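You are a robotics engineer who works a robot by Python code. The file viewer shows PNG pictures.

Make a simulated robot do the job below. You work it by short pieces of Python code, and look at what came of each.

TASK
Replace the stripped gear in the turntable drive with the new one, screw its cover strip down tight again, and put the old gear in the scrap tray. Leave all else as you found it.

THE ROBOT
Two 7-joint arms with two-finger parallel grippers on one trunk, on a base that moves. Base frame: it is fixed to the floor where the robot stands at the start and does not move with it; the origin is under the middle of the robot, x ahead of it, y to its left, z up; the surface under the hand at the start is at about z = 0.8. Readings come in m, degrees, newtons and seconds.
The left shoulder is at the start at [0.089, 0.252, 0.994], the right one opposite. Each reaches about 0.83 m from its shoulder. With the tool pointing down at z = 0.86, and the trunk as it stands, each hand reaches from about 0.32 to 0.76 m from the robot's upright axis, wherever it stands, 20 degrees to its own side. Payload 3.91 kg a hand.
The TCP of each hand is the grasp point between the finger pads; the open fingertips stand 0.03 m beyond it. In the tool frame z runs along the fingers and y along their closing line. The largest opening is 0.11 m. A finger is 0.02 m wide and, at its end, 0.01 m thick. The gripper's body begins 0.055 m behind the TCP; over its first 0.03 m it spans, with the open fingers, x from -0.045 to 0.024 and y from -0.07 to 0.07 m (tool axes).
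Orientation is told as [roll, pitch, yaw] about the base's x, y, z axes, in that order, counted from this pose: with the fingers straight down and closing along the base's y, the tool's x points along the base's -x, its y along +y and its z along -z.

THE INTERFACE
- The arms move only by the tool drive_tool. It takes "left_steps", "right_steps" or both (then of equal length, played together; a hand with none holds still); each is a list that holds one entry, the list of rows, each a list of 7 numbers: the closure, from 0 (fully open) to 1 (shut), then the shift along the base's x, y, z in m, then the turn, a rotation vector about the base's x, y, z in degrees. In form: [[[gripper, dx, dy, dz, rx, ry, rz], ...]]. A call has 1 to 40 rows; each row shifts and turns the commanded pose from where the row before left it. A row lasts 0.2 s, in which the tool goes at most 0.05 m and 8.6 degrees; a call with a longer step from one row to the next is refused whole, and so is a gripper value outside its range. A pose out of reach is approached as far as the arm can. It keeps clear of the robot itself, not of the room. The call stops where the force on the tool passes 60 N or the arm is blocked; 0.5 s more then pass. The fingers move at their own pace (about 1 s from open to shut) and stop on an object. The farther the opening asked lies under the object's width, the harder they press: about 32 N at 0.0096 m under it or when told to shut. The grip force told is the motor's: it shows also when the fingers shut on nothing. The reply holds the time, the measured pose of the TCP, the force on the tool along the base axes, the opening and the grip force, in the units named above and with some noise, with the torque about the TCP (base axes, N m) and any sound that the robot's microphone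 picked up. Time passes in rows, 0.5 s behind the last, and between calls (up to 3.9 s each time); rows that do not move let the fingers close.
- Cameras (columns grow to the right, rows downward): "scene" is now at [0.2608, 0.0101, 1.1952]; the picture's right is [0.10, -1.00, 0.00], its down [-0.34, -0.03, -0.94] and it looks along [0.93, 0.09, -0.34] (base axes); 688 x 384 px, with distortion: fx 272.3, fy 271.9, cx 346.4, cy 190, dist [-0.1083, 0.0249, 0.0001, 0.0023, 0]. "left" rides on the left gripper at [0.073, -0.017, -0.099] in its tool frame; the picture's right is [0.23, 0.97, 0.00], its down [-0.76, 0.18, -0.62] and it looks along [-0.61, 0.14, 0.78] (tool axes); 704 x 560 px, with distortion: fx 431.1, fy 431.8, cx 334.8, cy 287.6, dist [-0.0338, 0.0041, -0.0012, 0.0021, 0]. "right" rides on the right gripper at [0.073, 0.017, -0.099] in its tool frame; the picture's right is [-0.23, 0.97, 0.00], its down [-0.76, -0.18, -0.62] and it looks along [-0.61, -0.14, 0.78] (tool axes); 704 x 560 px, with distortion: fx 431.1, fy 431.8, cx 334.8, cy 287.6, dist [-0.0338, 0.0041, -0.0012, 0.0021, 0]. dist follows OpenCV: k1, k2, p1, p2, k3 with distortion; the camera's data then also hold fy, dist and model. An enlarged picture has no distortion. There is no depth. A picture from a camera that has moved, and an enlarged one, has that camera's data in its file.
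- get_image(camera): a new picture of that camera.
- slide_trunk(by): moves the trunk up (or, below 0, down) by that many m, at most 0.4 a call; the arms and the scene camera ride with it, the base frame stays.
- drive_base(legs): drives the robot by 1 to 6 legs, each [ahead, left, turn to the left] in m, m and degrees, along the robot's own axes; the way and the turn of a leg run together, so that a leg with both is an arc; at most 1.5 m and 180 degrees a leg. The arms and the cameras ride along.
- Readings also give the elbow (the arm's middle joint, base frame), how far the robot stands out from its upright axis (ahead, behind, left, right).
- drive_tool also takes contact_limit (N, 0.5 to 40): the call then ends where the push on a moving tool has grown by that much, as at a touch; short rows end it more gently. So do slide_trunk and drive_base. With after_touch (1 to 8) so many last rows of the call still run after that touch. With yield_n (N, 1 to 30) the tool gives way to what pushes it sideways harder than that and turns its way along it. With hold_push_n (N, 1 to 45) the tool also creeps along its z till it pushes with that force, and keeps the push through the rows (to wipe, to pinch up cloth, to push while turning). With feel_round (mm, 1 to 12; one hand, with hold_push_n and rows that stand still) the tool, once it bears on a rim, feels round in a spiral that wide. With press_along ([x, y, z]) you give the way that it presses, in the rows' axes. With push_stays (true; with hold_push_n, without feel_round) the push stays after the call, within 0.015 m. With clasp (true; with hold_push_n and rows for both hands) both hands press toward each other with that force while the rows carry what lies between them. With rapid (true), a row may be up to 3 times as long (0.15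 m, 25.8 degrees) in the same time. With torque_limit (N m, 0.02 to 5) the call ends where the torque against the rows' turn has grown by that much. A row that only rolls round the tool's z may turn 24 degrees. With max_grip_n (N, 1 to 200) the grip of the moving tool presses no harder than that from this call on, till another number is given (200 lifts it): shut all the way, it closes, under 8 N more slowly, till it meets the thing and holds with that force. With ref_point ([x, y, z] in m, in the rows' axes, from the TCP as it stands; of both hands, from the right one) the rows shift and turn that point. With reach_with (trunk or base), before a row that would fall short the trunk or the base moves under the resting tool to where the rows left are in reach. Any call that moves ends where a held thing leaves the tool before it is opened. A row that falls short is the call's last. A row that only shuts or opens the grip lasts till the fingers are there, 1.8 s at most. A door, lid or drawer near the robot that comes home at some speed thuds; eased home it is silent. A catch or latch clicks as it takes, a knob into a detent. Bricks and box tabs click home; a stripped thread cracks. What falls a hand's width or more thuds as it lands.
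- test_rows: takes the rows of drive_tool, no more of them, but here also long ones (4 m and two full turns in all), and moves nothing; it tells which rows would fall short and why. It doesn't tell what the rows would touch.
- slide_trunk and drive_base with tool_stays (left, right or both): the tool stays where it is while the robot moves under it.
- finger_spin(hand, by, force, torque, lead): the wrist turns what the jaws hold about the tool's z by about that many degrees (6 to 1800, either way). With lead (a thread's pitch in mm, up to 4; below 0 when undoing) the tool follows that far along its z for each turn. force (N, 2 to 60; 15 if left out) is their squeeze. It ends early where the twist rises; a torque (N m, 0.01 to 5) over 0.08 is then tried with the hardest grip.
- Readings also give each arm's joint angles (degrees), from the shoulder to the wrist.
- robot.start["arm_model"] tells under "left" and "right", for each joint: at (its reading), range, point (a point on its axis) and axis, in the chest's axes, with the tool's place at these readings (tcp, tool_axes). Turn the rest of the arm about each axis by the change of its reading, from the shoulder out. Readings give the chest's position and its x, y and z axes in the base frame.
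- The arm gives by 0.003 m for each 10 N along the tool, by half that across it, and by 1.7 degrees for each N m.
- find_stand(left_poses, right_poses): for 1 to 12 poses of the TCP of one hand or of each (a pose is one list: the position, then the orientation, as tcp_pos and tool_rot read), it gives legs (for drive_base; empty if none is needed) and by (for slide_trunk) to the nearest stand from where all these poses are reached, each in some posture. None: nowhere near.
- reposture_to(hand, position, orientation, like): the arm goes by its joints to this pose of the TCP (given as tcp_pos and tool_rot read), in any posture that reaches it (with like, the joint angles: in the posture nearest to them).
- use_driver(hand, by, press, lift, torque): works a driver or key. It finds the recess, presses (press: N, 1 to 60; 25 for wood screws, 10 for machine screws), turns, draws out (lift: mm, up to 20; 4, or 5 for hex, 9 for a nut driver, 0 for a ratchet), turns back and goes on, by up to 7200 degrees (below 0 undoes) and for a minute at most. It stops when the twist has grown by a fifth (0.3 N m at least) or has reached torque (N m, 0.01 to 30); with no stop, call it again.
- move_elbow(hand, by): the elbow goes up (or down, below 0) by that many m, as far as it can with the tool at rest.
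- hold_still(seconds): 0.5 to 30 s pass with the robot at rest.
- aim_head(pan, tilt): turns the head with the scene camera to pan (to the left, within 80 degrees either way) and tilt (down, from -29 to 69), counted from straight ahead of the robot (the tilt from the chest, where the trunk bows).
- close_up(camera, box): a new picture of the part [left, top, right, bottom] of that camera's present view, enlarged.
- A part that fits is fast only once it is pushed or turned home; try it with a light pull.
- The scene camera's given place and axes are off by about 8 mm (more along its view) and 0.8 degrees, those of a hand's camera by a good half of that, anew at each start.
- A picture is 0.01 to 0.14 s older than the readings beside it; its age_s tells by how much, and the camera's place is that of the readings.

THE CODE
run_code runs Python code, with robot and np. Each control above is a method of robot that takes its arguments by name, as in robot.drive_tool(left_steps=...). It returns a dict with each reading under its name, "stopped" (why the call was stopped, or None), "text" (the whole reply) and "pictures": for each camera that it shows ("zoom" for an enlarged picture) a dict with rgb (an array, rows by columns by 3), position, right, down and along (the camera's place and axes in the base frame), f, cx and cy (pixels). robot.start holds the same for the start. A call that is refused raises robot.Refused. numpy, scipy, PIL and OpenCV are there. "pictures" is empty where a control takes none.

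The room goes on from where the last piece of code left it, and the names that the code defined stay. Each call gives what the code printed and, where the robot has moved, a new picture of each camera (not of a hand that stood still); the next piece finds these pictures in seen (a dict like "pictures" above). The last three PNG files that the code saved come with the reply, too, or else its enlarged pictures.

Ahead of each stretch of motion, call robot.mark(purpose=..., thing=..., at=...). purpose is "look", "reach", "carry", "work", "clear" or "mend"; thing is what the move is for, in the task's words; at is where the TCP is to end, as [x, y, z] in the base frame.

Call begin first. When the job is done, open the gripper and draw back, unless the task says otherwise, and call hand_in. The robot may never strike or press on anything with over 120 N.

Request:
begin()

```text
The code runs in /workdir/runs/start0.
clock: 0.0
left_tcp_pos: [0.5088, 0.331, 1.027]
left_tool_rot: [0.0, 0.0, 0.0]
left_contact_force: [0.2, 0.1, -0.2]
left_moment: [-0.01, -0.02, -0.01]
left_grip_width: 0.1098
left_finger_force: 0.1
left_joint angles: [147.7, 53.7, -81.0, 93.5, 105.7, -115.2, 44.3]
left_elbow: [0.2898, 0.5034, 1.0798]
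right_tcp_pos: [0.3362, -0.1416, 1.0329]
right_tool_rot: [0.0, 0.0, 0.0]
right_contact_force: [0.5, -0.5, -0.3]
right_moment: [0.01, 0.01, -0.01]
right_grip_width: 0.1101
right_finger_force: 0.0
right_joint angles: [139.3, 32.9, -56.6, 123.8, -55.3, 115.2, -77.7]
right_elbow: [0.3725, -0.4119, 1.0758]
trunk travel left (down, up): [-0.253, 0.262]
robot x, y, heading: [0.0007, -0.0021, -0.1]
stands out: [0.562, 0.321, 0.574, 0.487]
chest position: [0.0735, 0.0005, 1.0062]
chest axes: [[0.8083, 0.0, -0.5887], [0.0, 1.0, 0.0], [0.5887, 0.0, 0.8083]]
head pan, tilt: [5.6, 20.1]
at 0 s; pictures: scene, right, left
```

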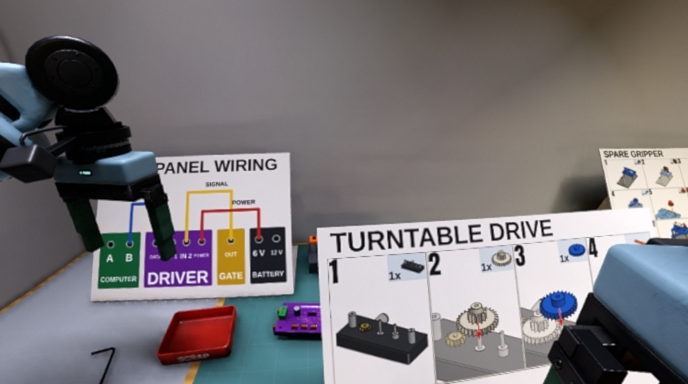

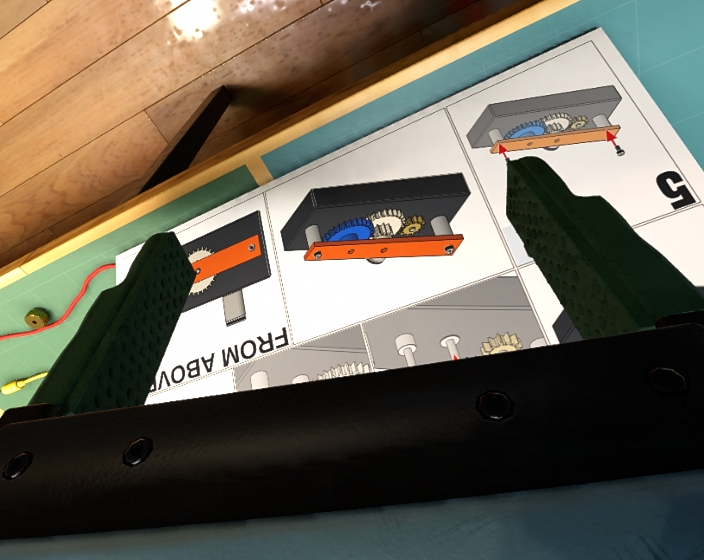

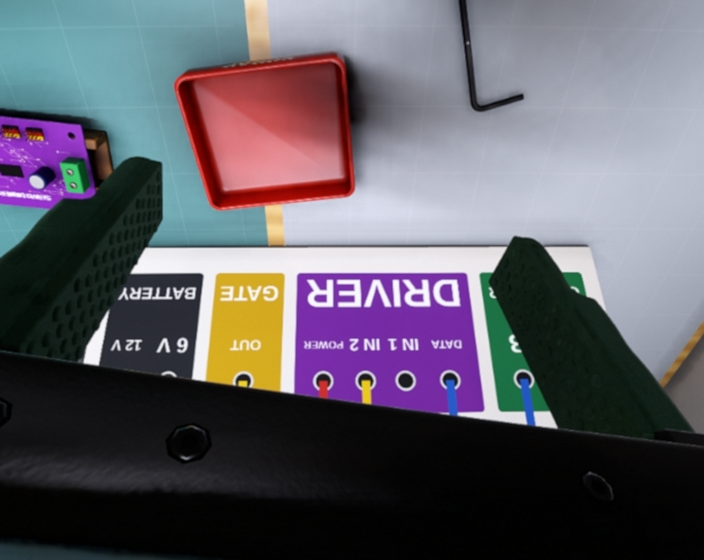

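```python
print(robot.start.keys())
for k,v in robot.start.items():
    if k not in('pictures','text'): print(k,v)
for c,p in robot.start['pictures'].items():
    print(c,{k:v for k,v in p.items() if k!='rgb'})
robot.mark(purpose="look",thing="turntable drive",at=[0.5088,0.331,1.027])
r=robot.aim_head(pan=15,tilt=55)
print(r['text'])
```

```text
dict_keys(['stopped', 'text', 'clock', 'left_tcp_pos', 'left_tool_rot', 'left_contact_force', 'left_moment', 'left_grip_width', 'left_finger_force', 'left_joint angles', 'left_elbow', 'right_tcp_pos', 'right_tool_rot', 'right_contact_force', 'right_moment', 'right_grip_width', 'right_finger_force', 'right_joint angles', 'right_elbow', 'trunk travel left (down, up)', 'robot x, y, heading', 'stands out', 'chest position', 'chest axes', 'head pan, tilt', 'pictures', 'arm_model'])
stopped None
clock 0.0
left_tcp_pos [0.5088, 0.331, 1.027]
left_tool_rot [0.0, 0.0, 0.0]
left_contact_force [0.2, 0.1, -0.2]
left_moment [-0.01, -0.02, -0.01]
left_grip_width 0.1098
left_finger_force 0.1
left_joint angles [147.7, 53.7, -81.0, 93.5, 105.7, -115.2, 44.3]
left_elbow [0.2898, 0.5034, 1.0798]
right_tcp_pos [0.3362, -0.1416, 1.0329]
right_tool_rot [0.0, 0.0, 0.0]
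right_contact_force [0.5, -0.5, -0.3]
right_moment [0.01, 0.01, -0.01]
right_grip_width 0.1101
right_finger_force 0.0
right_joint angles [139.3, 32.9, -56.6, 123.8, -55.3, 115.2, -77.7]
right_elbow [0.3725, -0.4119, 1.0758]
trunk travel left (down, up) [-0.253, 0.262]
robot x, y, heading [0.0007, -0.0021, -0.1]
stands out [0.562, 0.321, 0.574, 0.487]
chest position [0.0735, 0.0005, 1.0062]
chest axes [[0.8083, 0.0, -0.5887], [0.0, 1.0, 0.0], [0.5887, 0.0, 0.8083]]
head pan, tilt [5.6, 20.1]
arm_model {'left': {'at': [147.73, 53.71, -81.0, 93.47, 105.7, -115.17, 44.35], 'range': [[-66.0, 170.0], [-23.0, 147.0], [-147.0, 147.0], [2.0, 144.0], [-164.0, 164.0], [-115.0, 115.0], [-172.0, 172.0]], 'point': [[0.02, 0.182, 0.0], [0.02, 0.252, 0.0], [0.0516, 0.3325, 0.05], [0.134, 0.5027, 0.1892], [0.1708, 0.4636, 0.2769], [0.2279, 0.3315, 0.4283], [0.2602, 0.3315, 0.3838]], 'axis': [[0.0, -1.0, 0.0], [-0.8455, 0.0, 0.534], [-0.316, -0.806, -0.5004], [0.9024, -0.0926, -0.4208], [-0.2731, 0.6323, -0.725], [-0.565, -0.7154, -0.4111], [-0.5885, 0.0002, 0.8085]], 'slides': [False, False, False, False, False, False, False], 'tcp': [0.3397, 0.3315, 0.2747], 'tool_axes': [[-0.8085, -0.0004, -0.5885], [-0.0002, 1.0, -0.0004], [0.5885, -0.0002, -0.8085]]}, 'right': {'at': [139.3, 32.93, -56.55, 123.82, -55.27, 115.15, -77.67], 'range': [[-66.0, 170.0], [-23.0, 147.0], [-147.0, 147.0], [2.0, 144.0], [-164.0, 164.0], [-115.0, 115.0], [-172.0, 172.0]], 'point': [[0.02, -0.182, 0.0], [0.02, -0.252, 0.0], [0.0747, -0.3063, 0.0635], [0.1985, -0.4119, 0.2329], [0.1702, -0.3268, 0.2831], [0.0854, -0.1421, 0.3312], [0.1178, -0.1421, 0.2867]], 'axis': [[0.0, -1.0, 0.0], [0.7581, 0.0, -0.6521], [0.5474, -0.5436, 0.6363], [-0.828, -0.4626, 0.317], [-0.406, 0.8844, 0.2301], [-0.7896, -0.2128, -0.5755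], [0.589, 0.0001, -0.8081]], 'slides': [False, False, False, False, False, False, False], 'tcp': [0.1973, -0.1421, 0.1776], 'tool_axes': [[-0.8081, 0.0007, -0.589], [0.0005, 1.0, 0.0005], [0.589, 0.0001, -0.8081]]}}
scene {'position': array([0.2608, 0.0101, 1.1952]), 'right': array([ 0.098 , -0.9952,  0.    ]), 'down': array([-0.3412, -0.0336, -0.9394]), 'along': array([ 0.9349,  0.092 , -0.3429]), 'f': 272.3, 'cx': 346.4, 'cy': 190.0, 'fy': 271.9, 'dist': array([-1.083e-01,  2.490e-02,  1.000e-04,  2.300e-03,  0.000e+00]), 'model': 'radial', 'age_s': 0.05}
right {'position': array([ 0.2644, -0.1258,  1.1336]), 'right': array([ 0.2276,  0.9738, -0.0017]), 'down': array([ 0.7615, -0.1769,  0.6237]), 'along': array([ 0.607 , -0.1433, -0.7817]), 'f': 431.1, 'cx': 334.8, 'cy': 287.6, 'fy': 431.8, 'dist': array([-0.0338,  0.0041, -0.0012,  0.0021,  0.    ]), 'model': 'radial', 'age_s': 0.033}
left {'position': array([0.4347, 0.3139, 1.1261]), 'right': array([-2.274e-01,  9.738e-01, -4.000e-04]), 'down': array([0.7624, 0.1783, 0.622 ]), 'along': array([ 0.6058,  0.1411, -0.783 ]), 'f': 431.1, 'cx': 334.8, 'cy': 287.6, 'fy': 431.8, 'dist': array([-0.0338,  0.0041, -0.0012,  0.0021,  0.    ]), 'model': 'radial', 'age_s': 0.046}
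clock: 1.0
left_tcp_pos: [0.5088, 0.331, 1.027]
left_tool_rot: [0.0, 0.0, 0.0]
left_contact_force: [-0.8, -0.6, -0.5]
left_moment: [-0.02, 0.0, -0.02]
left_grip_width: 0.1098
left_finger_force: 0.1
left_joint angles: [147.7, 53.7, -81.0, 93.5, 105.7, -115.2, 44.3]
left_elbow: [0.2898, 0.5034, 1.0798]
right_tcp_pos: [0.3362, -0.1416, 1.0329]
right_tool_rot: [0.0, 0.0, 0.0]
right_contact_force: [0.0, -0.1, -0.5]
right_moment: [-0.02, -0.01, 0.02]
right_grip_width: 0.1101
right_finger_force: 0.1
right_joint angles: [139.3, 32.9, -56.6, 123.8, -55.3, 115.2, -77.7]
right_elbow: [0.3725, -0.4119, 1.0758]
trunk travel left (down, up): [-0.253, 0.262]
robot x, y, heading: [0.0007, -0.0021, -0.1]
stands out: [0.562, 0.321, 0.574, 0.487]
chest position: [0.0735, 0.0005, 1.0062]
chest axes: [[0.8083, 0.0, -0.5887], [0.0, 1.0, 0.0], [0.5887, 0.0, 0.8083]]
head pan, tilt: [6.5, 23.4]
cut short: leg 1
at 1 s; pictures: scene
```

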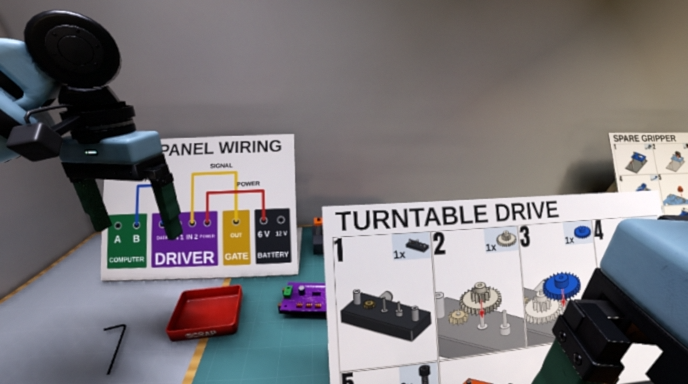

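```python
import cv2
from PIL import Image
def save(p,name,scale=1):
    im=p['rgb'] if isinstance(p,dict) else p
    if scale!=1: im=cv2.resize(im,None,fx=scale,fy=scale,interpolation=cv2.INTER_CUBIC)
    Image.fromarray(im).save(name)
print(r['stopped'])
a=robot.close_up(camera='scene',box=[310,180,688,384]); save(a['pictures']['zoom'],'a.png')
b=robot.close_up(camera='right',box=[100,20,704,420]); save(np.ascontiguousarray(b['pictures']['zoom']['rgb'][::-1,::-1]),'b.png')
print(a['text']); print({k:v for k,v in a['pictures']['zoom'].items() if k!='rgb'}, a['pictures']['zoom']['rgb'].shape)
```

```text
None
1.63 times; it has an f, cx and cy of its own
{'position': array([0.2599, 0.0115, 1.1893]), 'right': array([ 0.1125, -0.9937,  0.    ]), 'down': array([-0.3938, -0.0446, -0.9181]), 'along': array([ 0.9123,  0.1033, -0.3964]), 'f': 444.1, 'cx': 63.4, 'cy': 22.8, 'age_s': 0.022} (382, 688, 3)
at 1 s; pictures: a.png, b.png
```

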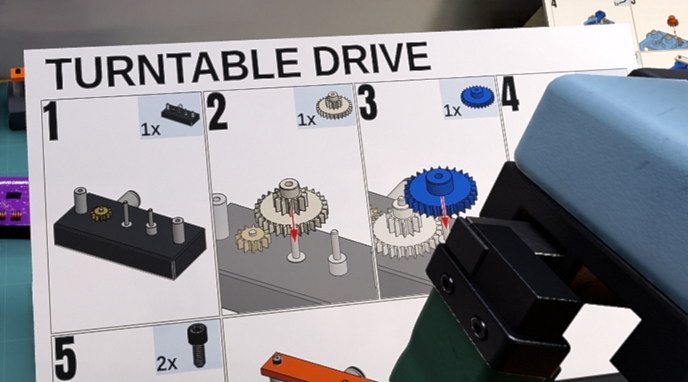

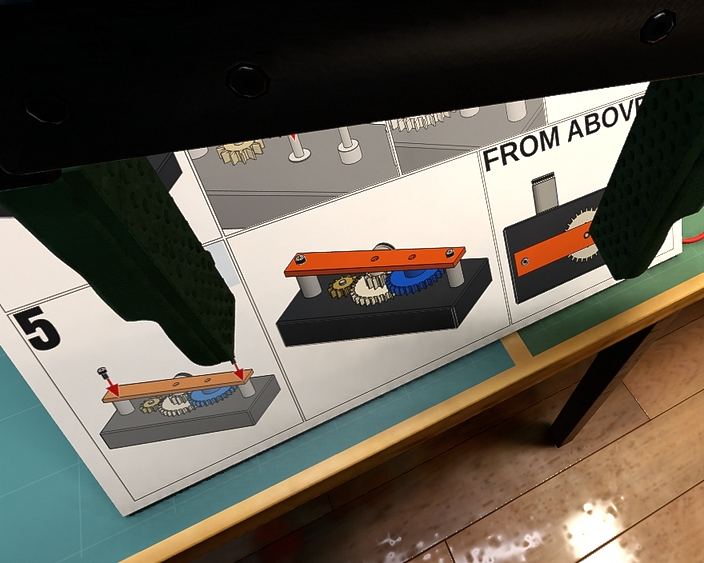

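```python
a=robot.close_up(camera='scene',box=[250,200,400,330]); save(a['pictures']['zoom'],'a.png')
a=robot.close_up(camera='scene',box=[0,200,340,384]); save(a['pictures']['zoom'],'b.png')
a=robot.close_up(camera='scene',box=[520,110,688,250]); save(a['pictures']['zoom'],'c.png')
```

```text
at 1 s; pictures: a.png, b.png, c.png
```

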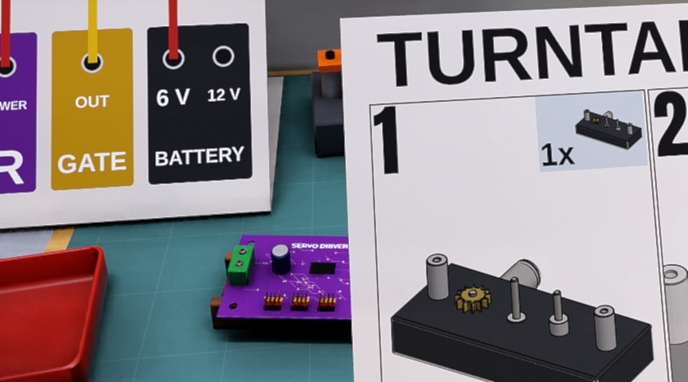

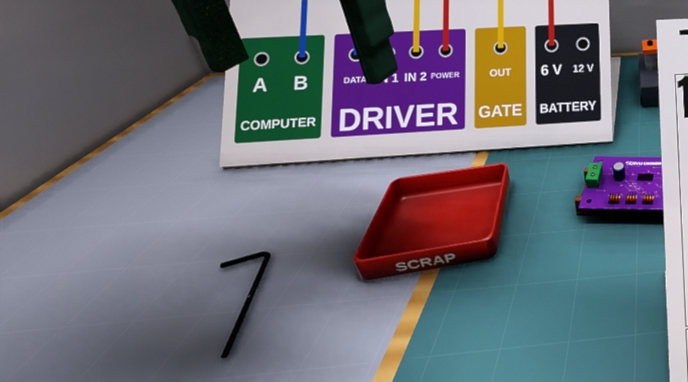

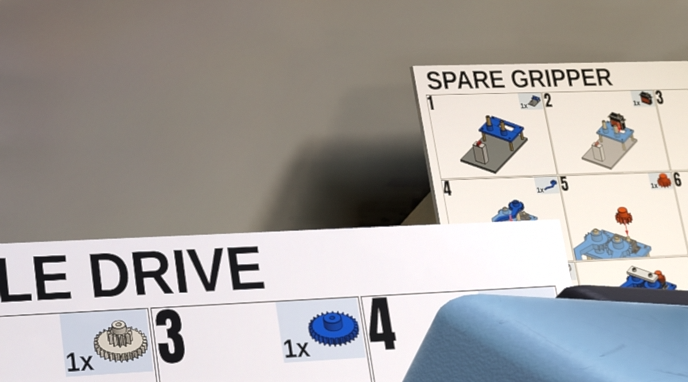

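```python
def K(p): return np.array([[p['f'],0,p['cx']],[0,p.get('fy',p['f']),p['cy']],[0,0,1.]])
def Rc(p): return np.array([p['right'],p['down'],p['along']],float)
def ray(p,u,v):
    d=p.get('dist',None)
    if d is None: x,y=(u-p['cx'])/p['f'],(v-p['cy'])/p.get('fy',p['f'])
    else:
        x,y=cv2.undistortPointsIter(np.array([[[u,v]]],float),K(p),np.array(d,float),None,None,(3,100,1e-10))[0,0]
    w=Rc(p).T@np.array([x,y,1.]); return np.array(p['position'],float),w/np.linalg.norm(w)
def onz(p,u,v,z=0.8):
    o,w=ray(p,u,v); return o+w*(z-o[2])/w[2]
def proj(p,X):
    X=np.atleast_2d(np.array(X,float)); c=(Rc(p)@(X-np.array(p['position'])).T).T
    d=p.get('dist',None)
    uv,_=cv2.projectPoints(c,np.zeros(3),np.zeros(3),K(p),np.array(d,float) if d is not None else np.zeros(5))
    return uv[:,0] if len(X)>1 else uv[0,0]
def tri(obs):
    A=np.zeros((3,3));b=np.zeros(3);rs=[]
    for p,u,v in obs:
        o,w=ray(p,u,v);M=np.eye(3)-np.outer(w,w);A+=M;b+=M@o;rs.append((o,M))
    X=np.linalg.solve(A,b); return X,[round(float(np.linalg.norm(M@(X-o))),4) for o,M in rs]
np.set_printoptions(precision=4,suppress=True)
S0=robot.start['pictures']; S1=r['pictures']['scene']
print('board bottom R',onz(S0['right'],600,28),onz(S0['right'],117,256))
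print('table edge',onz(S0['right'],560,0),onz(S0['right'],0,275))
print('far edge',onz(S1,305,228),onz(S1,100,233),'left edge',onz(S1,0,300))
print('drive',onz(S1,314,253))
print('tray',onz(S1,170,341),onz(S1,237,332),onz(S0['left'],350,120,0.8))
print('key',onz(S1,110,374),onz(S1,125,325),onz(S1,105,329),onz(S0['left'],476,108),onz(S0['left'],522,97))
print('wiring board',onz(S1,101,280),onz(S1,298,275))
print(tri([(S1,125,325),(S0['left'],476,108)]))
for z in (0.95,1.0,1.03,1.05): print(z,onz(S1,323,206,z),onz(S1,657,191,z),onz(S1,294,134,z))
```

```text
Traceback (most recent call last):
  File "code4", line 23, in <module>
    S0=robot.start['pictures']; S1=r['pictures']['scene']
                                   ~~~~~~~~~~~~~^^^^^^^^^
KeyError: 'scene'
at 1 s; pictures: none, as the robot has not moved
```

```python
S0=robot.start['pictures']; S1=robot.get_image(camera='scene')['pictures']['scene']
print('board bottom R',onz(S0['right'],600,28),onz(S0['right'],117,256))
print('table edge',onz(S0['right'],560,0),onz(S0['right'],0,275))
print('far edge',onz(S1,305,228),onz(S1,100,233),'left edge',onz(S1,0,300))
print('drive',onz(S1,314,253))
print('tray',onz(S1,170,341),onz(S1,237,332),onz(S0['left'],350,120,0.8))
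print('key',onz(S1,110,374),onz(S1,125,325),onz(S1,105,329),onz(S0['left'],476,108),onz(S0['left'],522,97))
print('wiring board',onz(S1,101,280),onz(S1,298,275))
print(tri([(S1,125,325),(S0['left'],476,108)]))
for z in (0.95,1.0,1.03,1.05): print(z,onz(S1,323,206,z),onz(S1,657,191,z),onz(S1,294,134,z))
```

```text
board bottom R [0.3455 0.0387 0.8   ] [ 0.4397 -0.3792  0.8   ]
table edge [0.3229 0.0108 0.8   ] [ 0.433  -0.5075  0.8   ]
far edge [0.8821 0.196  0.8   ] [0.7726 0.7719 0.8   ] left edge [0.5289 0.7385 0.8   ]
drive [0.7741 0.1468 0.8   ]
tray [0.5043 0.33   0.8   ] [0.5405 0.2275 0.8   ] [0.5304 0.3476 0.8   ]
key [0.4381 0.3827 0.8   ] [0.5177 0.4328 0.8   ] [0.5037 0.4618 0.8   ] [0.5009 0.4349 0.8   ] [0.486 0.464 0.8  ]
wiring board [0.6087 0.5855 0.8   ] [0.6941 0.1636 0.8   ]
(array([0.5054, 0.4273, 0.8091]), [0.0076, 0.0076])
0.95 [0.727  0.1104 0.95  ] [ 0.8902 -0.6811  0.95  ] [1.3923 0.3677 0.95  ]
1.0 [0.6294 0.0897 1.    ] [ 0.7585 -0.5364  1.    ] [1.1557 0.2932 1.    ]
1.03 [0.5709 0.0773 1.03  ] [ 0.6795 -0.4496  1.03  ] [1.0137 0.2486 1.03  ]
1.05 [0.5318 0.0691 1.05  ] [ 0.6268 -0.3917  1.05  ] [0.9191 0.2188 1.05  ]
at 1 s; pictures: none, as the robot has not moved
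```

```python
def show(r,hands=('left','right')):
    print('t',r.get('clock'),'stopped',r.get('stopped'))
    for h in hands:
        print(h,r.get(h+'_tcp_pos'),r.get(h+'_tool_rot'),'F',r.get(h+'_contact_force'),'M',r.get(h+'_moment'),'w',r.get(h+'_grip_width'),r.get(h+'_finger_force'),'q',r.get(h+'_joint angles'),'el',r.get(h+'_elbow'))
    known=('clock','left_','right_','at ')
    for l in r['text'].split('\n'):
        if not l.startswith(known): print('  ',l)
robot.mark(purpose="look",thing="turntable drive",at=[0.5088,0.331,1.277])
r=robot.slide_trunk(by=0.25); show(r)
r=robot.aim_head(pan=6,tilt=45); show(r,())
```

```text
t 4.8 stopped None
left [0.5109, 0.3303, 1.2753] [-0.1, 0.2, 0.0] F [0.2, -0.3, 0.5] M [0.02, 0.03, 0.0] w 0.1098 0.1 q [117.0, 43.3, -79.2, 74.0, 96.6, -115.0, 33.4] el [0.2616, 0.4585, 1.3331]
right [0.3396, -0.1411, 1.2825] [0.0, 0.2, -0.1] F [0.1, -0.5, 0.3] M [-0.01, -0.02, 0.01] w 0.1101 0.1 q [113.1, 33.3, -64.4, 111.8, -65.3, 115.2, -93.2] el [0.2944, -0.4107, 1.3288]
   trunk travel left (down, up): [-0.503, 0.012]
   robot x, y, heading: [0.0008, -0.0021, -0.1]
   stands out: [0.563, 0.28, 0.53, 0.485]
   chest position: [-0.0061, 0.0012, 1.2533]
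   chest axes: [[0.985, 0.0, -0.1724], [0.0, 1.0, -0.0001], [0.1724, 0.0001, 0.985]]
   head pan, tilt: [6.5, 23.4]
t 6.0 stopped None
   trunk travel left (down, up): [-0.503, 0.012]
   robot x, y, heading: [0.0007, -0.0021, -0.1]
   stands out: [0.561, 0.28, 0.53, 0.486]
   chest position: [-0.0062, 0.0011, 1.2533]
   chest axes: [[0.9852, 0.0, -0.1713], [0.0, 1.0, 0.0], [0.1713, 0.0, 0.9852]]
   head pan, tilt: [6.1, 44.9]
at 6 s; pictures: scene, right, left
```

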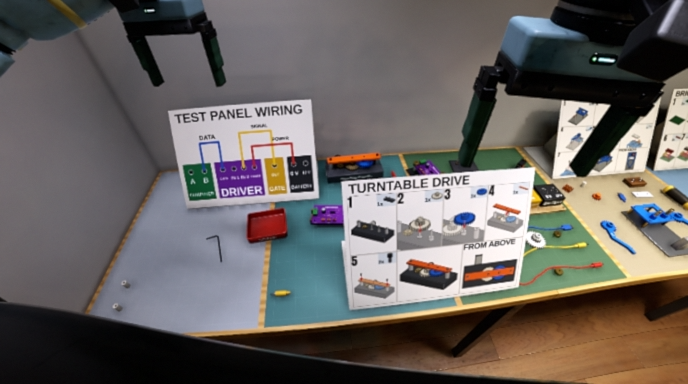

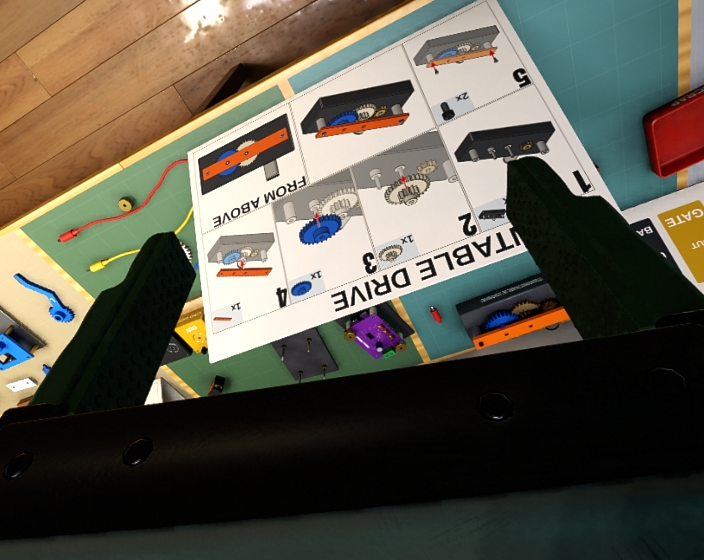

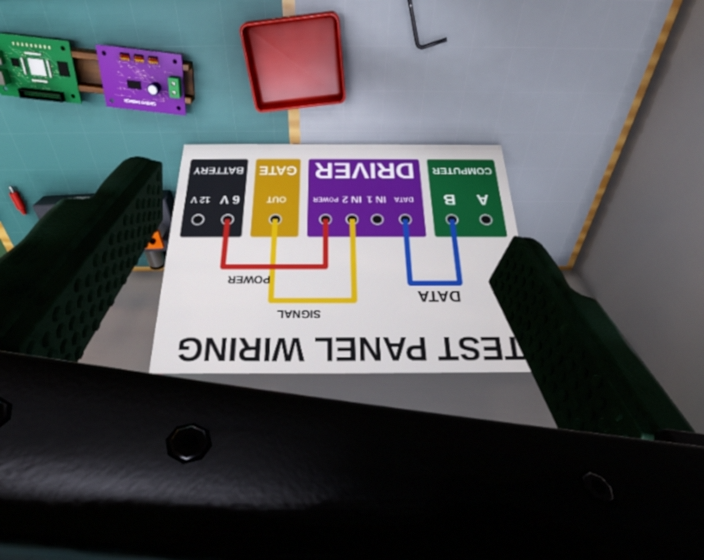

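```python
S2=dict(seen)
def zoom(cam,box,name=None,flip=False):
    p=robot.close_up(camera=cam,box=[int(b) for b in box])['pictures']['zoom']
    if name: save(np.ascontiguousarray(p['rgb'][::-1,::-1]) if flip else p,name)
    return p
Z2a=zoom('scene',[305,135,420,199],'a.png')
Z2b=zoom('scene',[490,160,688,300],'b.png')
Z2c=zoom('right',[440,250,600,377],'c.png')
print({k:v for k,v in S2['scene'].items() if k!='rgb'})
```

```text
{'position': array([0.1138, 0.0094, 1.4285]), 'right': array([ 0.1058, -0.9944,  0.    ]), 'down': array([-0.7023, -0.0747, -0.7079]), 'along': array([ 0.704 ,  0.0749, -0.7063]), 'f': 272.3, 'cx': 346.4, 'cy': 190.0, 'fy': 271.9, 'dist': array([-0.1083,  0.0249,  0.0001,  0.0023,  0.    ]), 'model': 'radial', 'age_s': 0.019}
at 6 s; pictures: a.png, b.png, c.png
```

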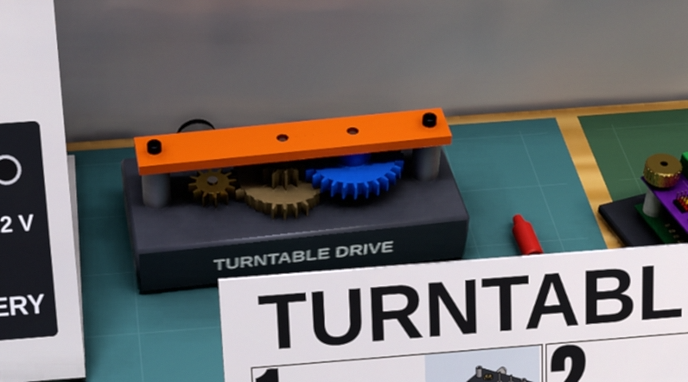

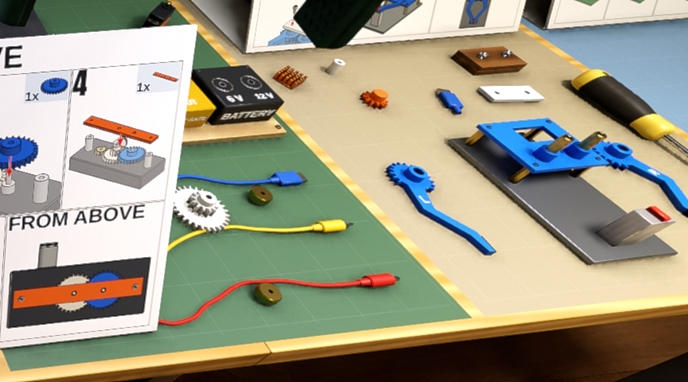

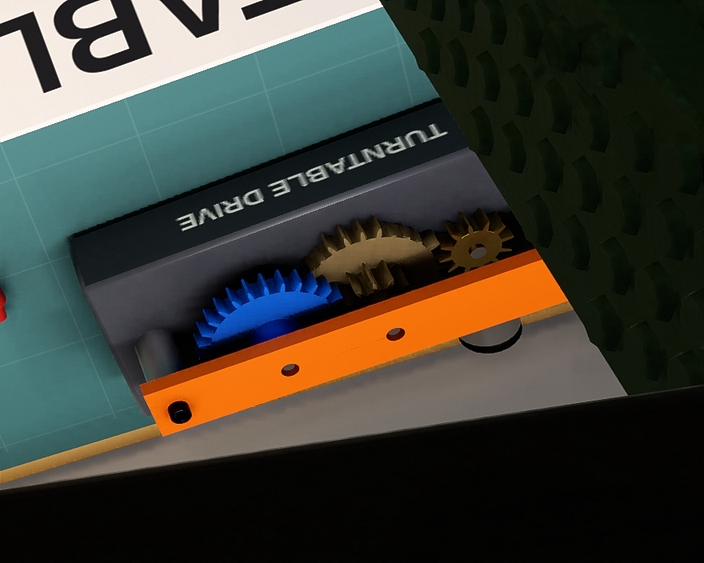

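```python
Z2k=zoom('scene',[170,215,290,282],'c.png')
Z2g=zoom('scene',[490,205,600,266])
Z2s=zoom('scene',[335,165,545,315],'b.png')
robot.mark(purpose="look",thing="tools on the bench",at=[0.5109,0.3303,1.2753])
r=robot.aim_head(pan=-48,tilt=38); show(r,())
S3=robot.get_image(camera='scene')['pictures']['scene']; save(S3,'a.png',2)
```

```text
t 7.6 stopped None
   trunk travel left (down, up): [-0.503, 0.012]
   robot x, y, heading: [0.0007, -0.0021, -0.1]
   stands out: [0.561, 0.28, 0.53, 0.486]
   chest position: [-0.0061, 0.0011, 1.2533]
   chest axes: [[0.9852, 0.0, -0.1714], [0.0, 1.0, 0.0], [0.1714, 0.0, 0.9852]]
   head pan, tilt: [-48.1, 38.0]
at 8 s; pictures: scene, c.png, b.png, a.png
```

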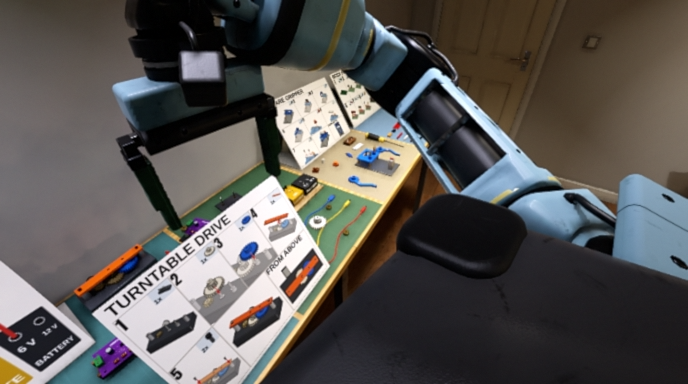

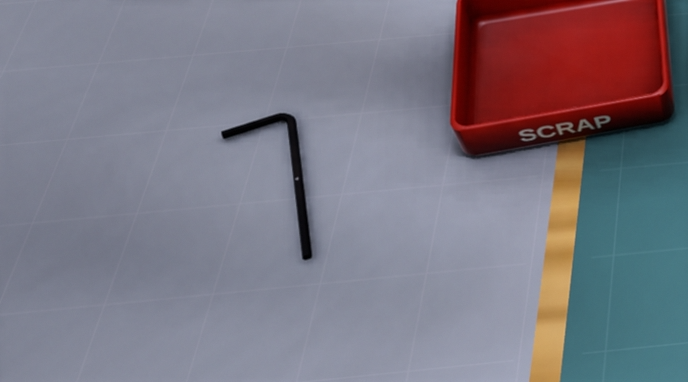

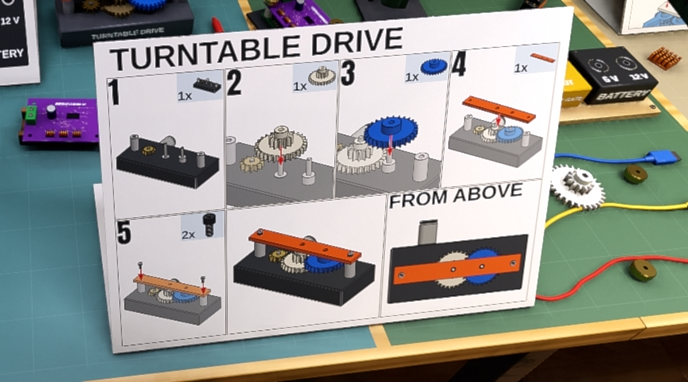

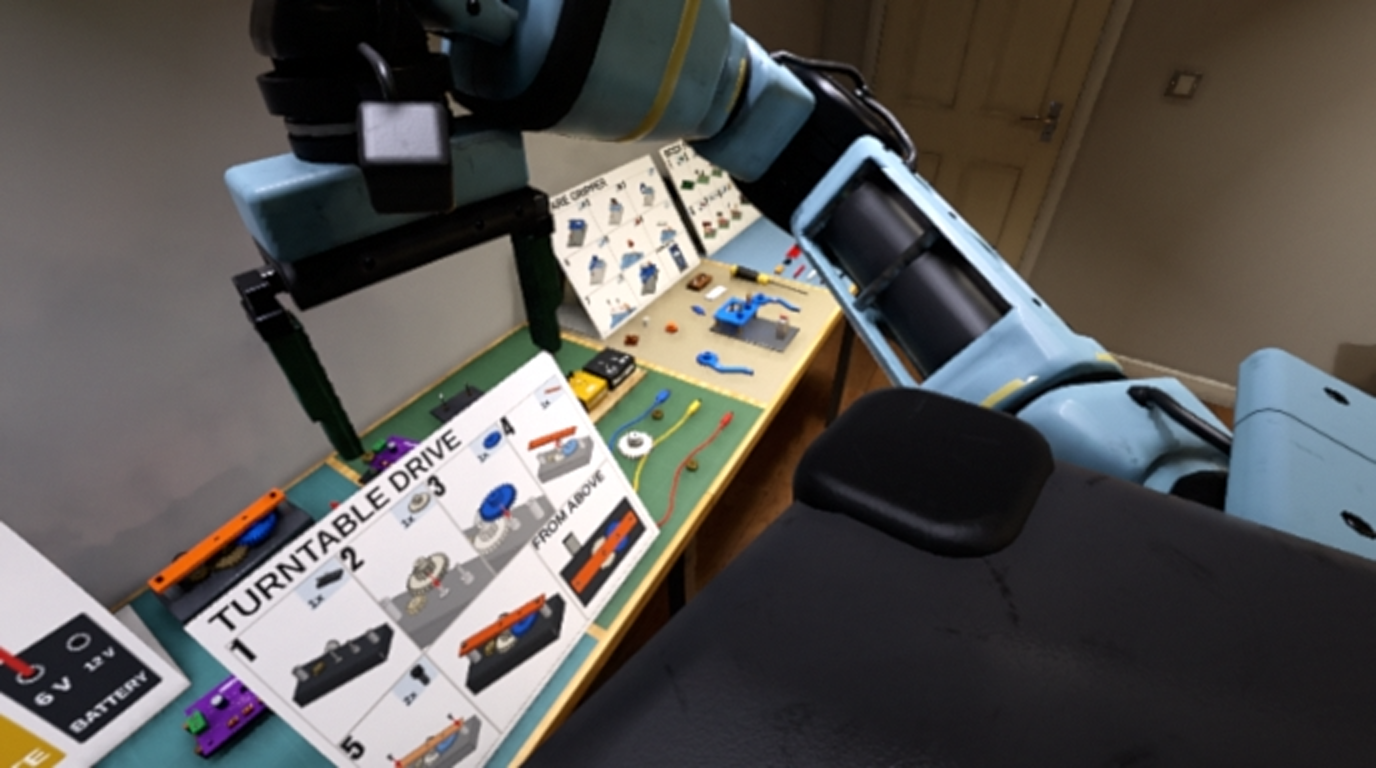

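```python
Z3a=zoom('scene',[330,110,445,174],'a.png')
Z3b=zoom('right',[450,300,520,356],'b.png')
Z3c=zoom('right',[410,20,530,130],'c.png',True)
Z3g=zoom('scene',[270,180,385,244])
Z3d=zoom('scene',[55,235,170,315])
Z3k=zoom('left',[370,0,487,93])
```

```text
at 8 s; pictures: a.png, b.png, c.png
```

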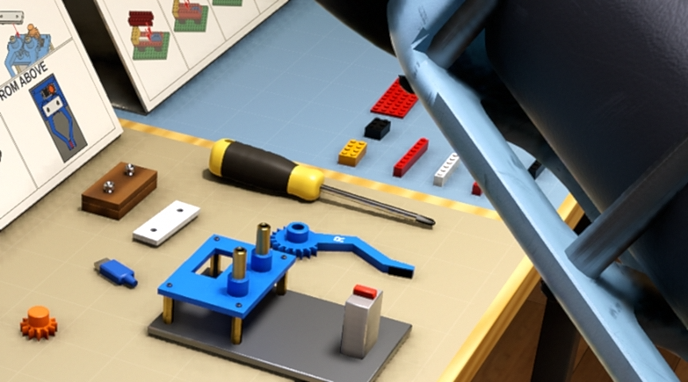

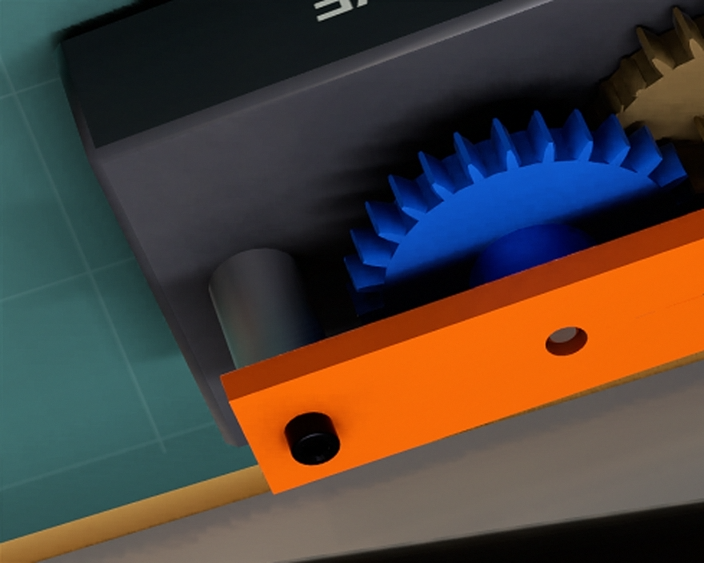

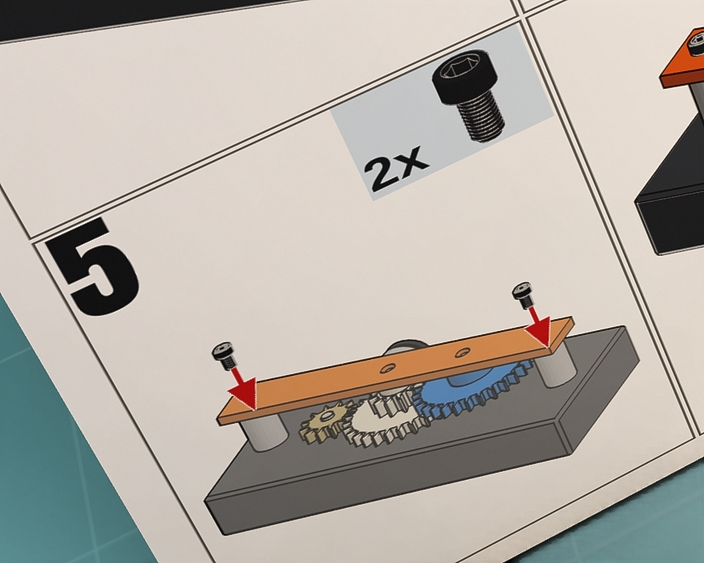

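```python
R2=S2['right'];L2=S2['left'];C2=S2['scene']
th=np.radians(12.3); U=np.array([np.cos(th),np.sin(th),0]); V=np.array([-np.sin(th),np.cos(th),0])
def uv(X): X=np.array(X); return np.array([X@U,X@V,X[2]])
def P(n,t): print(n,t[0],'uv',uv(t[0]),t[1])
P('right screw',tri([(Z2a,429,117),(Z2c,180,415)]))
P('hole blue',tri([(Z2a,352,130),(Z2c,290,370)]))
P('hole mid',tri([(Z2a,282,137),(Z2c,395,333)]))
P('left screw',tri([(Z2a,154,144),(L2,151,241),(S1,318,219)]))
P('base FR bottom',tri([(Z2a,465,258),(Z2c,69,237)]))
P('TT top L',tri([(C2,341,181),(S1,323,206),(S0['scene'],317,228)]))
P('TT top R',tri([(C2,534,167),(R2,211,363),(S1,657,191)]))
P('TT bot R',tri([(C2,519,286),(R2,188,152),(S0['right'],117,256)]))
P('TT bot L',tri([(C2,349,309),(S0['right'],600,28)]))
P('W top R',tri([(C2,311,99),(L2,149,373),(S1,294,134)]))
P('W top L',tri([(C2,168,110),(L2,535,372)]))
P('W bot R',tri([(C2,319,198),(L2,184,145),(S1,298,275)]))
P('W bot L',tri([(C2,185,207),(L2,500,145),(S1,101,280),(S0['left'],589,246)]))
P('table far L corner',tri([(C2,158,171),(L2,574,270)]))
for n,X in [('gear',onz(C2,536,240,0.805)),('gear',onz(S3,318,222,0.805)),('front',onz(C2,262,330)),('front',onz(C2,460,309)),('front',onz(R2,20,210)),('front',onz(R2,410,0)),('far',onz(R2,440,362)),('far',onz(L2,20,272)),('keycorner',onz(Z2k,291,117)),('keytip',onz(Z2k,307,259)),('keyshort',onz(Z2k,222,135)),('keycorner',onz(L2,419,47)),('keyshort',onz(L2,446,40))]:
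    print(n,X,uv(X))
zoom('left',[90,180,230,300],'a.png'); zoom('scene',[20,230,180,384],'b.png')
```

```text
right screw [ 0.7884 -0.0144  0.9147] uv [ 0.7672 -0.182   0.9147] [0.0021, 0.0021]
hole blue [0.7787 0.025  0.9104] uv [ 0.7661 -0.1415  0.9104] [0.0021, 0.0021]
hole mid [0.7692 0.0606 0.91  ] uv [ 0.7644 -0.1047  0.91  ] [0.0023, 0.0023]
left screw [0.8012 0.1368 0.8773] uv [ 0.812  -0.037   0.8773] [0.0025, 0.0005, 0.0024]
base FR bottom [ 0.7474 -0.0389  0.8559] uv [ 0.7219 -0.1973  0.8559] [0.0014, 0.0014]
TT top L [0.4956 0.0614 1.0685] uv [ 0.4973 -0.0456  1.0685] [0.0009, 0.0001, 0.001]
TT top R [ 0.5785 -0.3398  1.0694] uv [ 0.4928 -0.4552  1.0694] [0.0044, 0.0032, 0.0014]
TT bot R [ 0.4261 -0.3634  0.83  ] uv [ 0.3389 -0.4458  0.83  ] [0.0067, 0.0021, 0.0055]
TT bot L [0.3421 0.0277 0.8246] uv [ 0.3402 -0.0458  0.8246] [0.0026, 0.0026]
W top R [0.8435 0.1937 1.0645] uv [0.8654 0.0095 1.0645] [0.0029, 0.001, 0.0021]
W top L [0.7445 0.6048 1.0665] uv [0.8562 0.4323 1.0665] [0.0059, 0.0059]
W bot R [0.6864 0.1594 0.8074] uv [0.7046 0.0095 0.8074] [0.0028, 0.0015, 0.0015]
W bot L [0.5878 0.5659 0.8188] uv [0.6948 0.4277 0.8188] [0.0059, 0.0043, 0.0081, 0.0093]
table far L corner [0.7515 0.7797 0.8117] uv [0.9004 0.6017 0.8117] [0.0062, 0.0062]
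gear [ 0.591 -0.484  0.805] [ 0.4743 -0.5988  0.805 ]
gear [ 0.5863 -0.4842  0.805 ] [ 0.4697 -0.598   0.805 ]
front [0.2834 0.2159 0.8   ] [0.3229 0.1506 0.8   ]
front [ 0.3771 -0.2283  0.8   ] [ 0.3199 -0.3034  0.8   ]
front [ 0.4549 -0.6692  0.8   ] [ 0.3019 -0.7507  0.8   ]
front [ 0.3266 -0.0541  0.8   ] [ 0.3076 -0.1224  0.8   ]
far [ 0.9459 -0.0701  0.8   ] [ 0.9092 -0.27    0.8   ]
far [ 0.9746 -0.1149  0.8   ] [ 0.9277 -0.3199  0.8   ]
keycorner [0.5153 0.4228 0.8   ] [0.5936 0.3033 0.8   ]
keytip [0.4361 0.3775 0.8   ] [0.5065 0.2759 0.8   ]
keyshort [0.5006 0.4536 0.8   ] [0.5858 0.3366 0.8   ]
keycorner [0.5034 0.4301 0.8   ] [0.5835 0.313  0.8   ]
keyshort [0.4889 0.4587 0.8   ] [0.5754 0.344  0.8   ]
at 8 s; pictures: a.png, b.png
```

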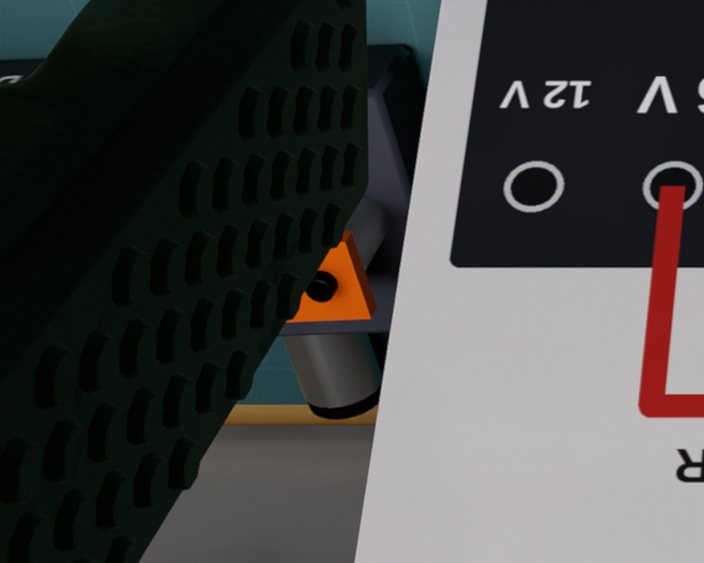

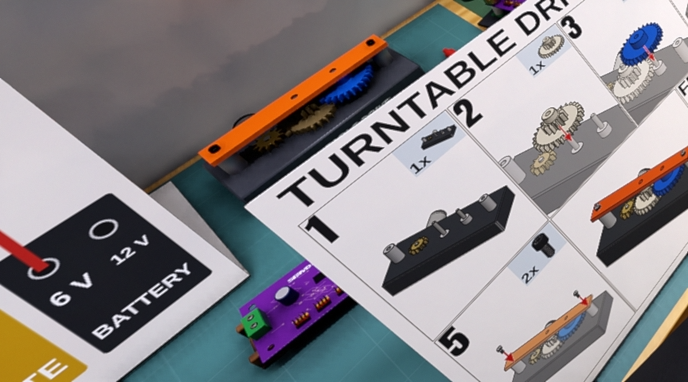

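```python
from scipy.spatial.transform import Rotation as Rot
print(uv(onz(C2,455,355,0)),uv(onz(C2,650,317,0)),uv(onz(S0['right'],225,88,0)))
t=robot.find_stand(right_poses=[[0.83,0.06,0.88,0,0,0]]); print(t)
t=robot.find_stand(right_poses=[[0.83,0.06,0.88,0,0,0],[0.59,-0.48,0.84,0,0,0]],left_poses=[[0.47,0.4,0.83,0,0,0]]); print(t)
t=robot.test_rows(left_steps=[[[0,-0.04,0.06,-0.44,0,0,30]]]); print(t)
im=C2['rgb'].astype(float); g=np.clip((im-90)*3,0,255).astype(np.uint8); save(g,'a.png',2)
im=L2['rgb'].astype(float); g=np.clip((im-60)*3,0,255).astype(np.uint8); save(g,'b.png',1.5)
```

```text
[ 0.3699 -0.563   0.    ] [ 0.3793 -1.7069  0.    ] [ 0.3611 -0.5449  0.    ]
{'stopped': None, 'text': 'legs: [[0.225, 0.15, 0.0], [0.0, 0.0, 15.0]]\nby: -0.1', 'legs': [[0.225, 0.15, 0.0], [0.0, 0.0, 15.0]], 'by': -0.1, 'pictures': {}}
{'stopped': None, 'text': 'legs: [[0.225, 0.15, 0.0], [0.0, 0.0, 15.0]]\nby: -0.1', 'legs': [[0.225, 0.15, 0.0], [0.0, 0.0, 15.0]], 'by': -0.1, 'pictures': {}}
{'stopped': None, 'text': 'every row is in reach', 'every row is in reach': '', 'pictures': {}}
at 8 s; pictures: scene, a.png, b.png
```

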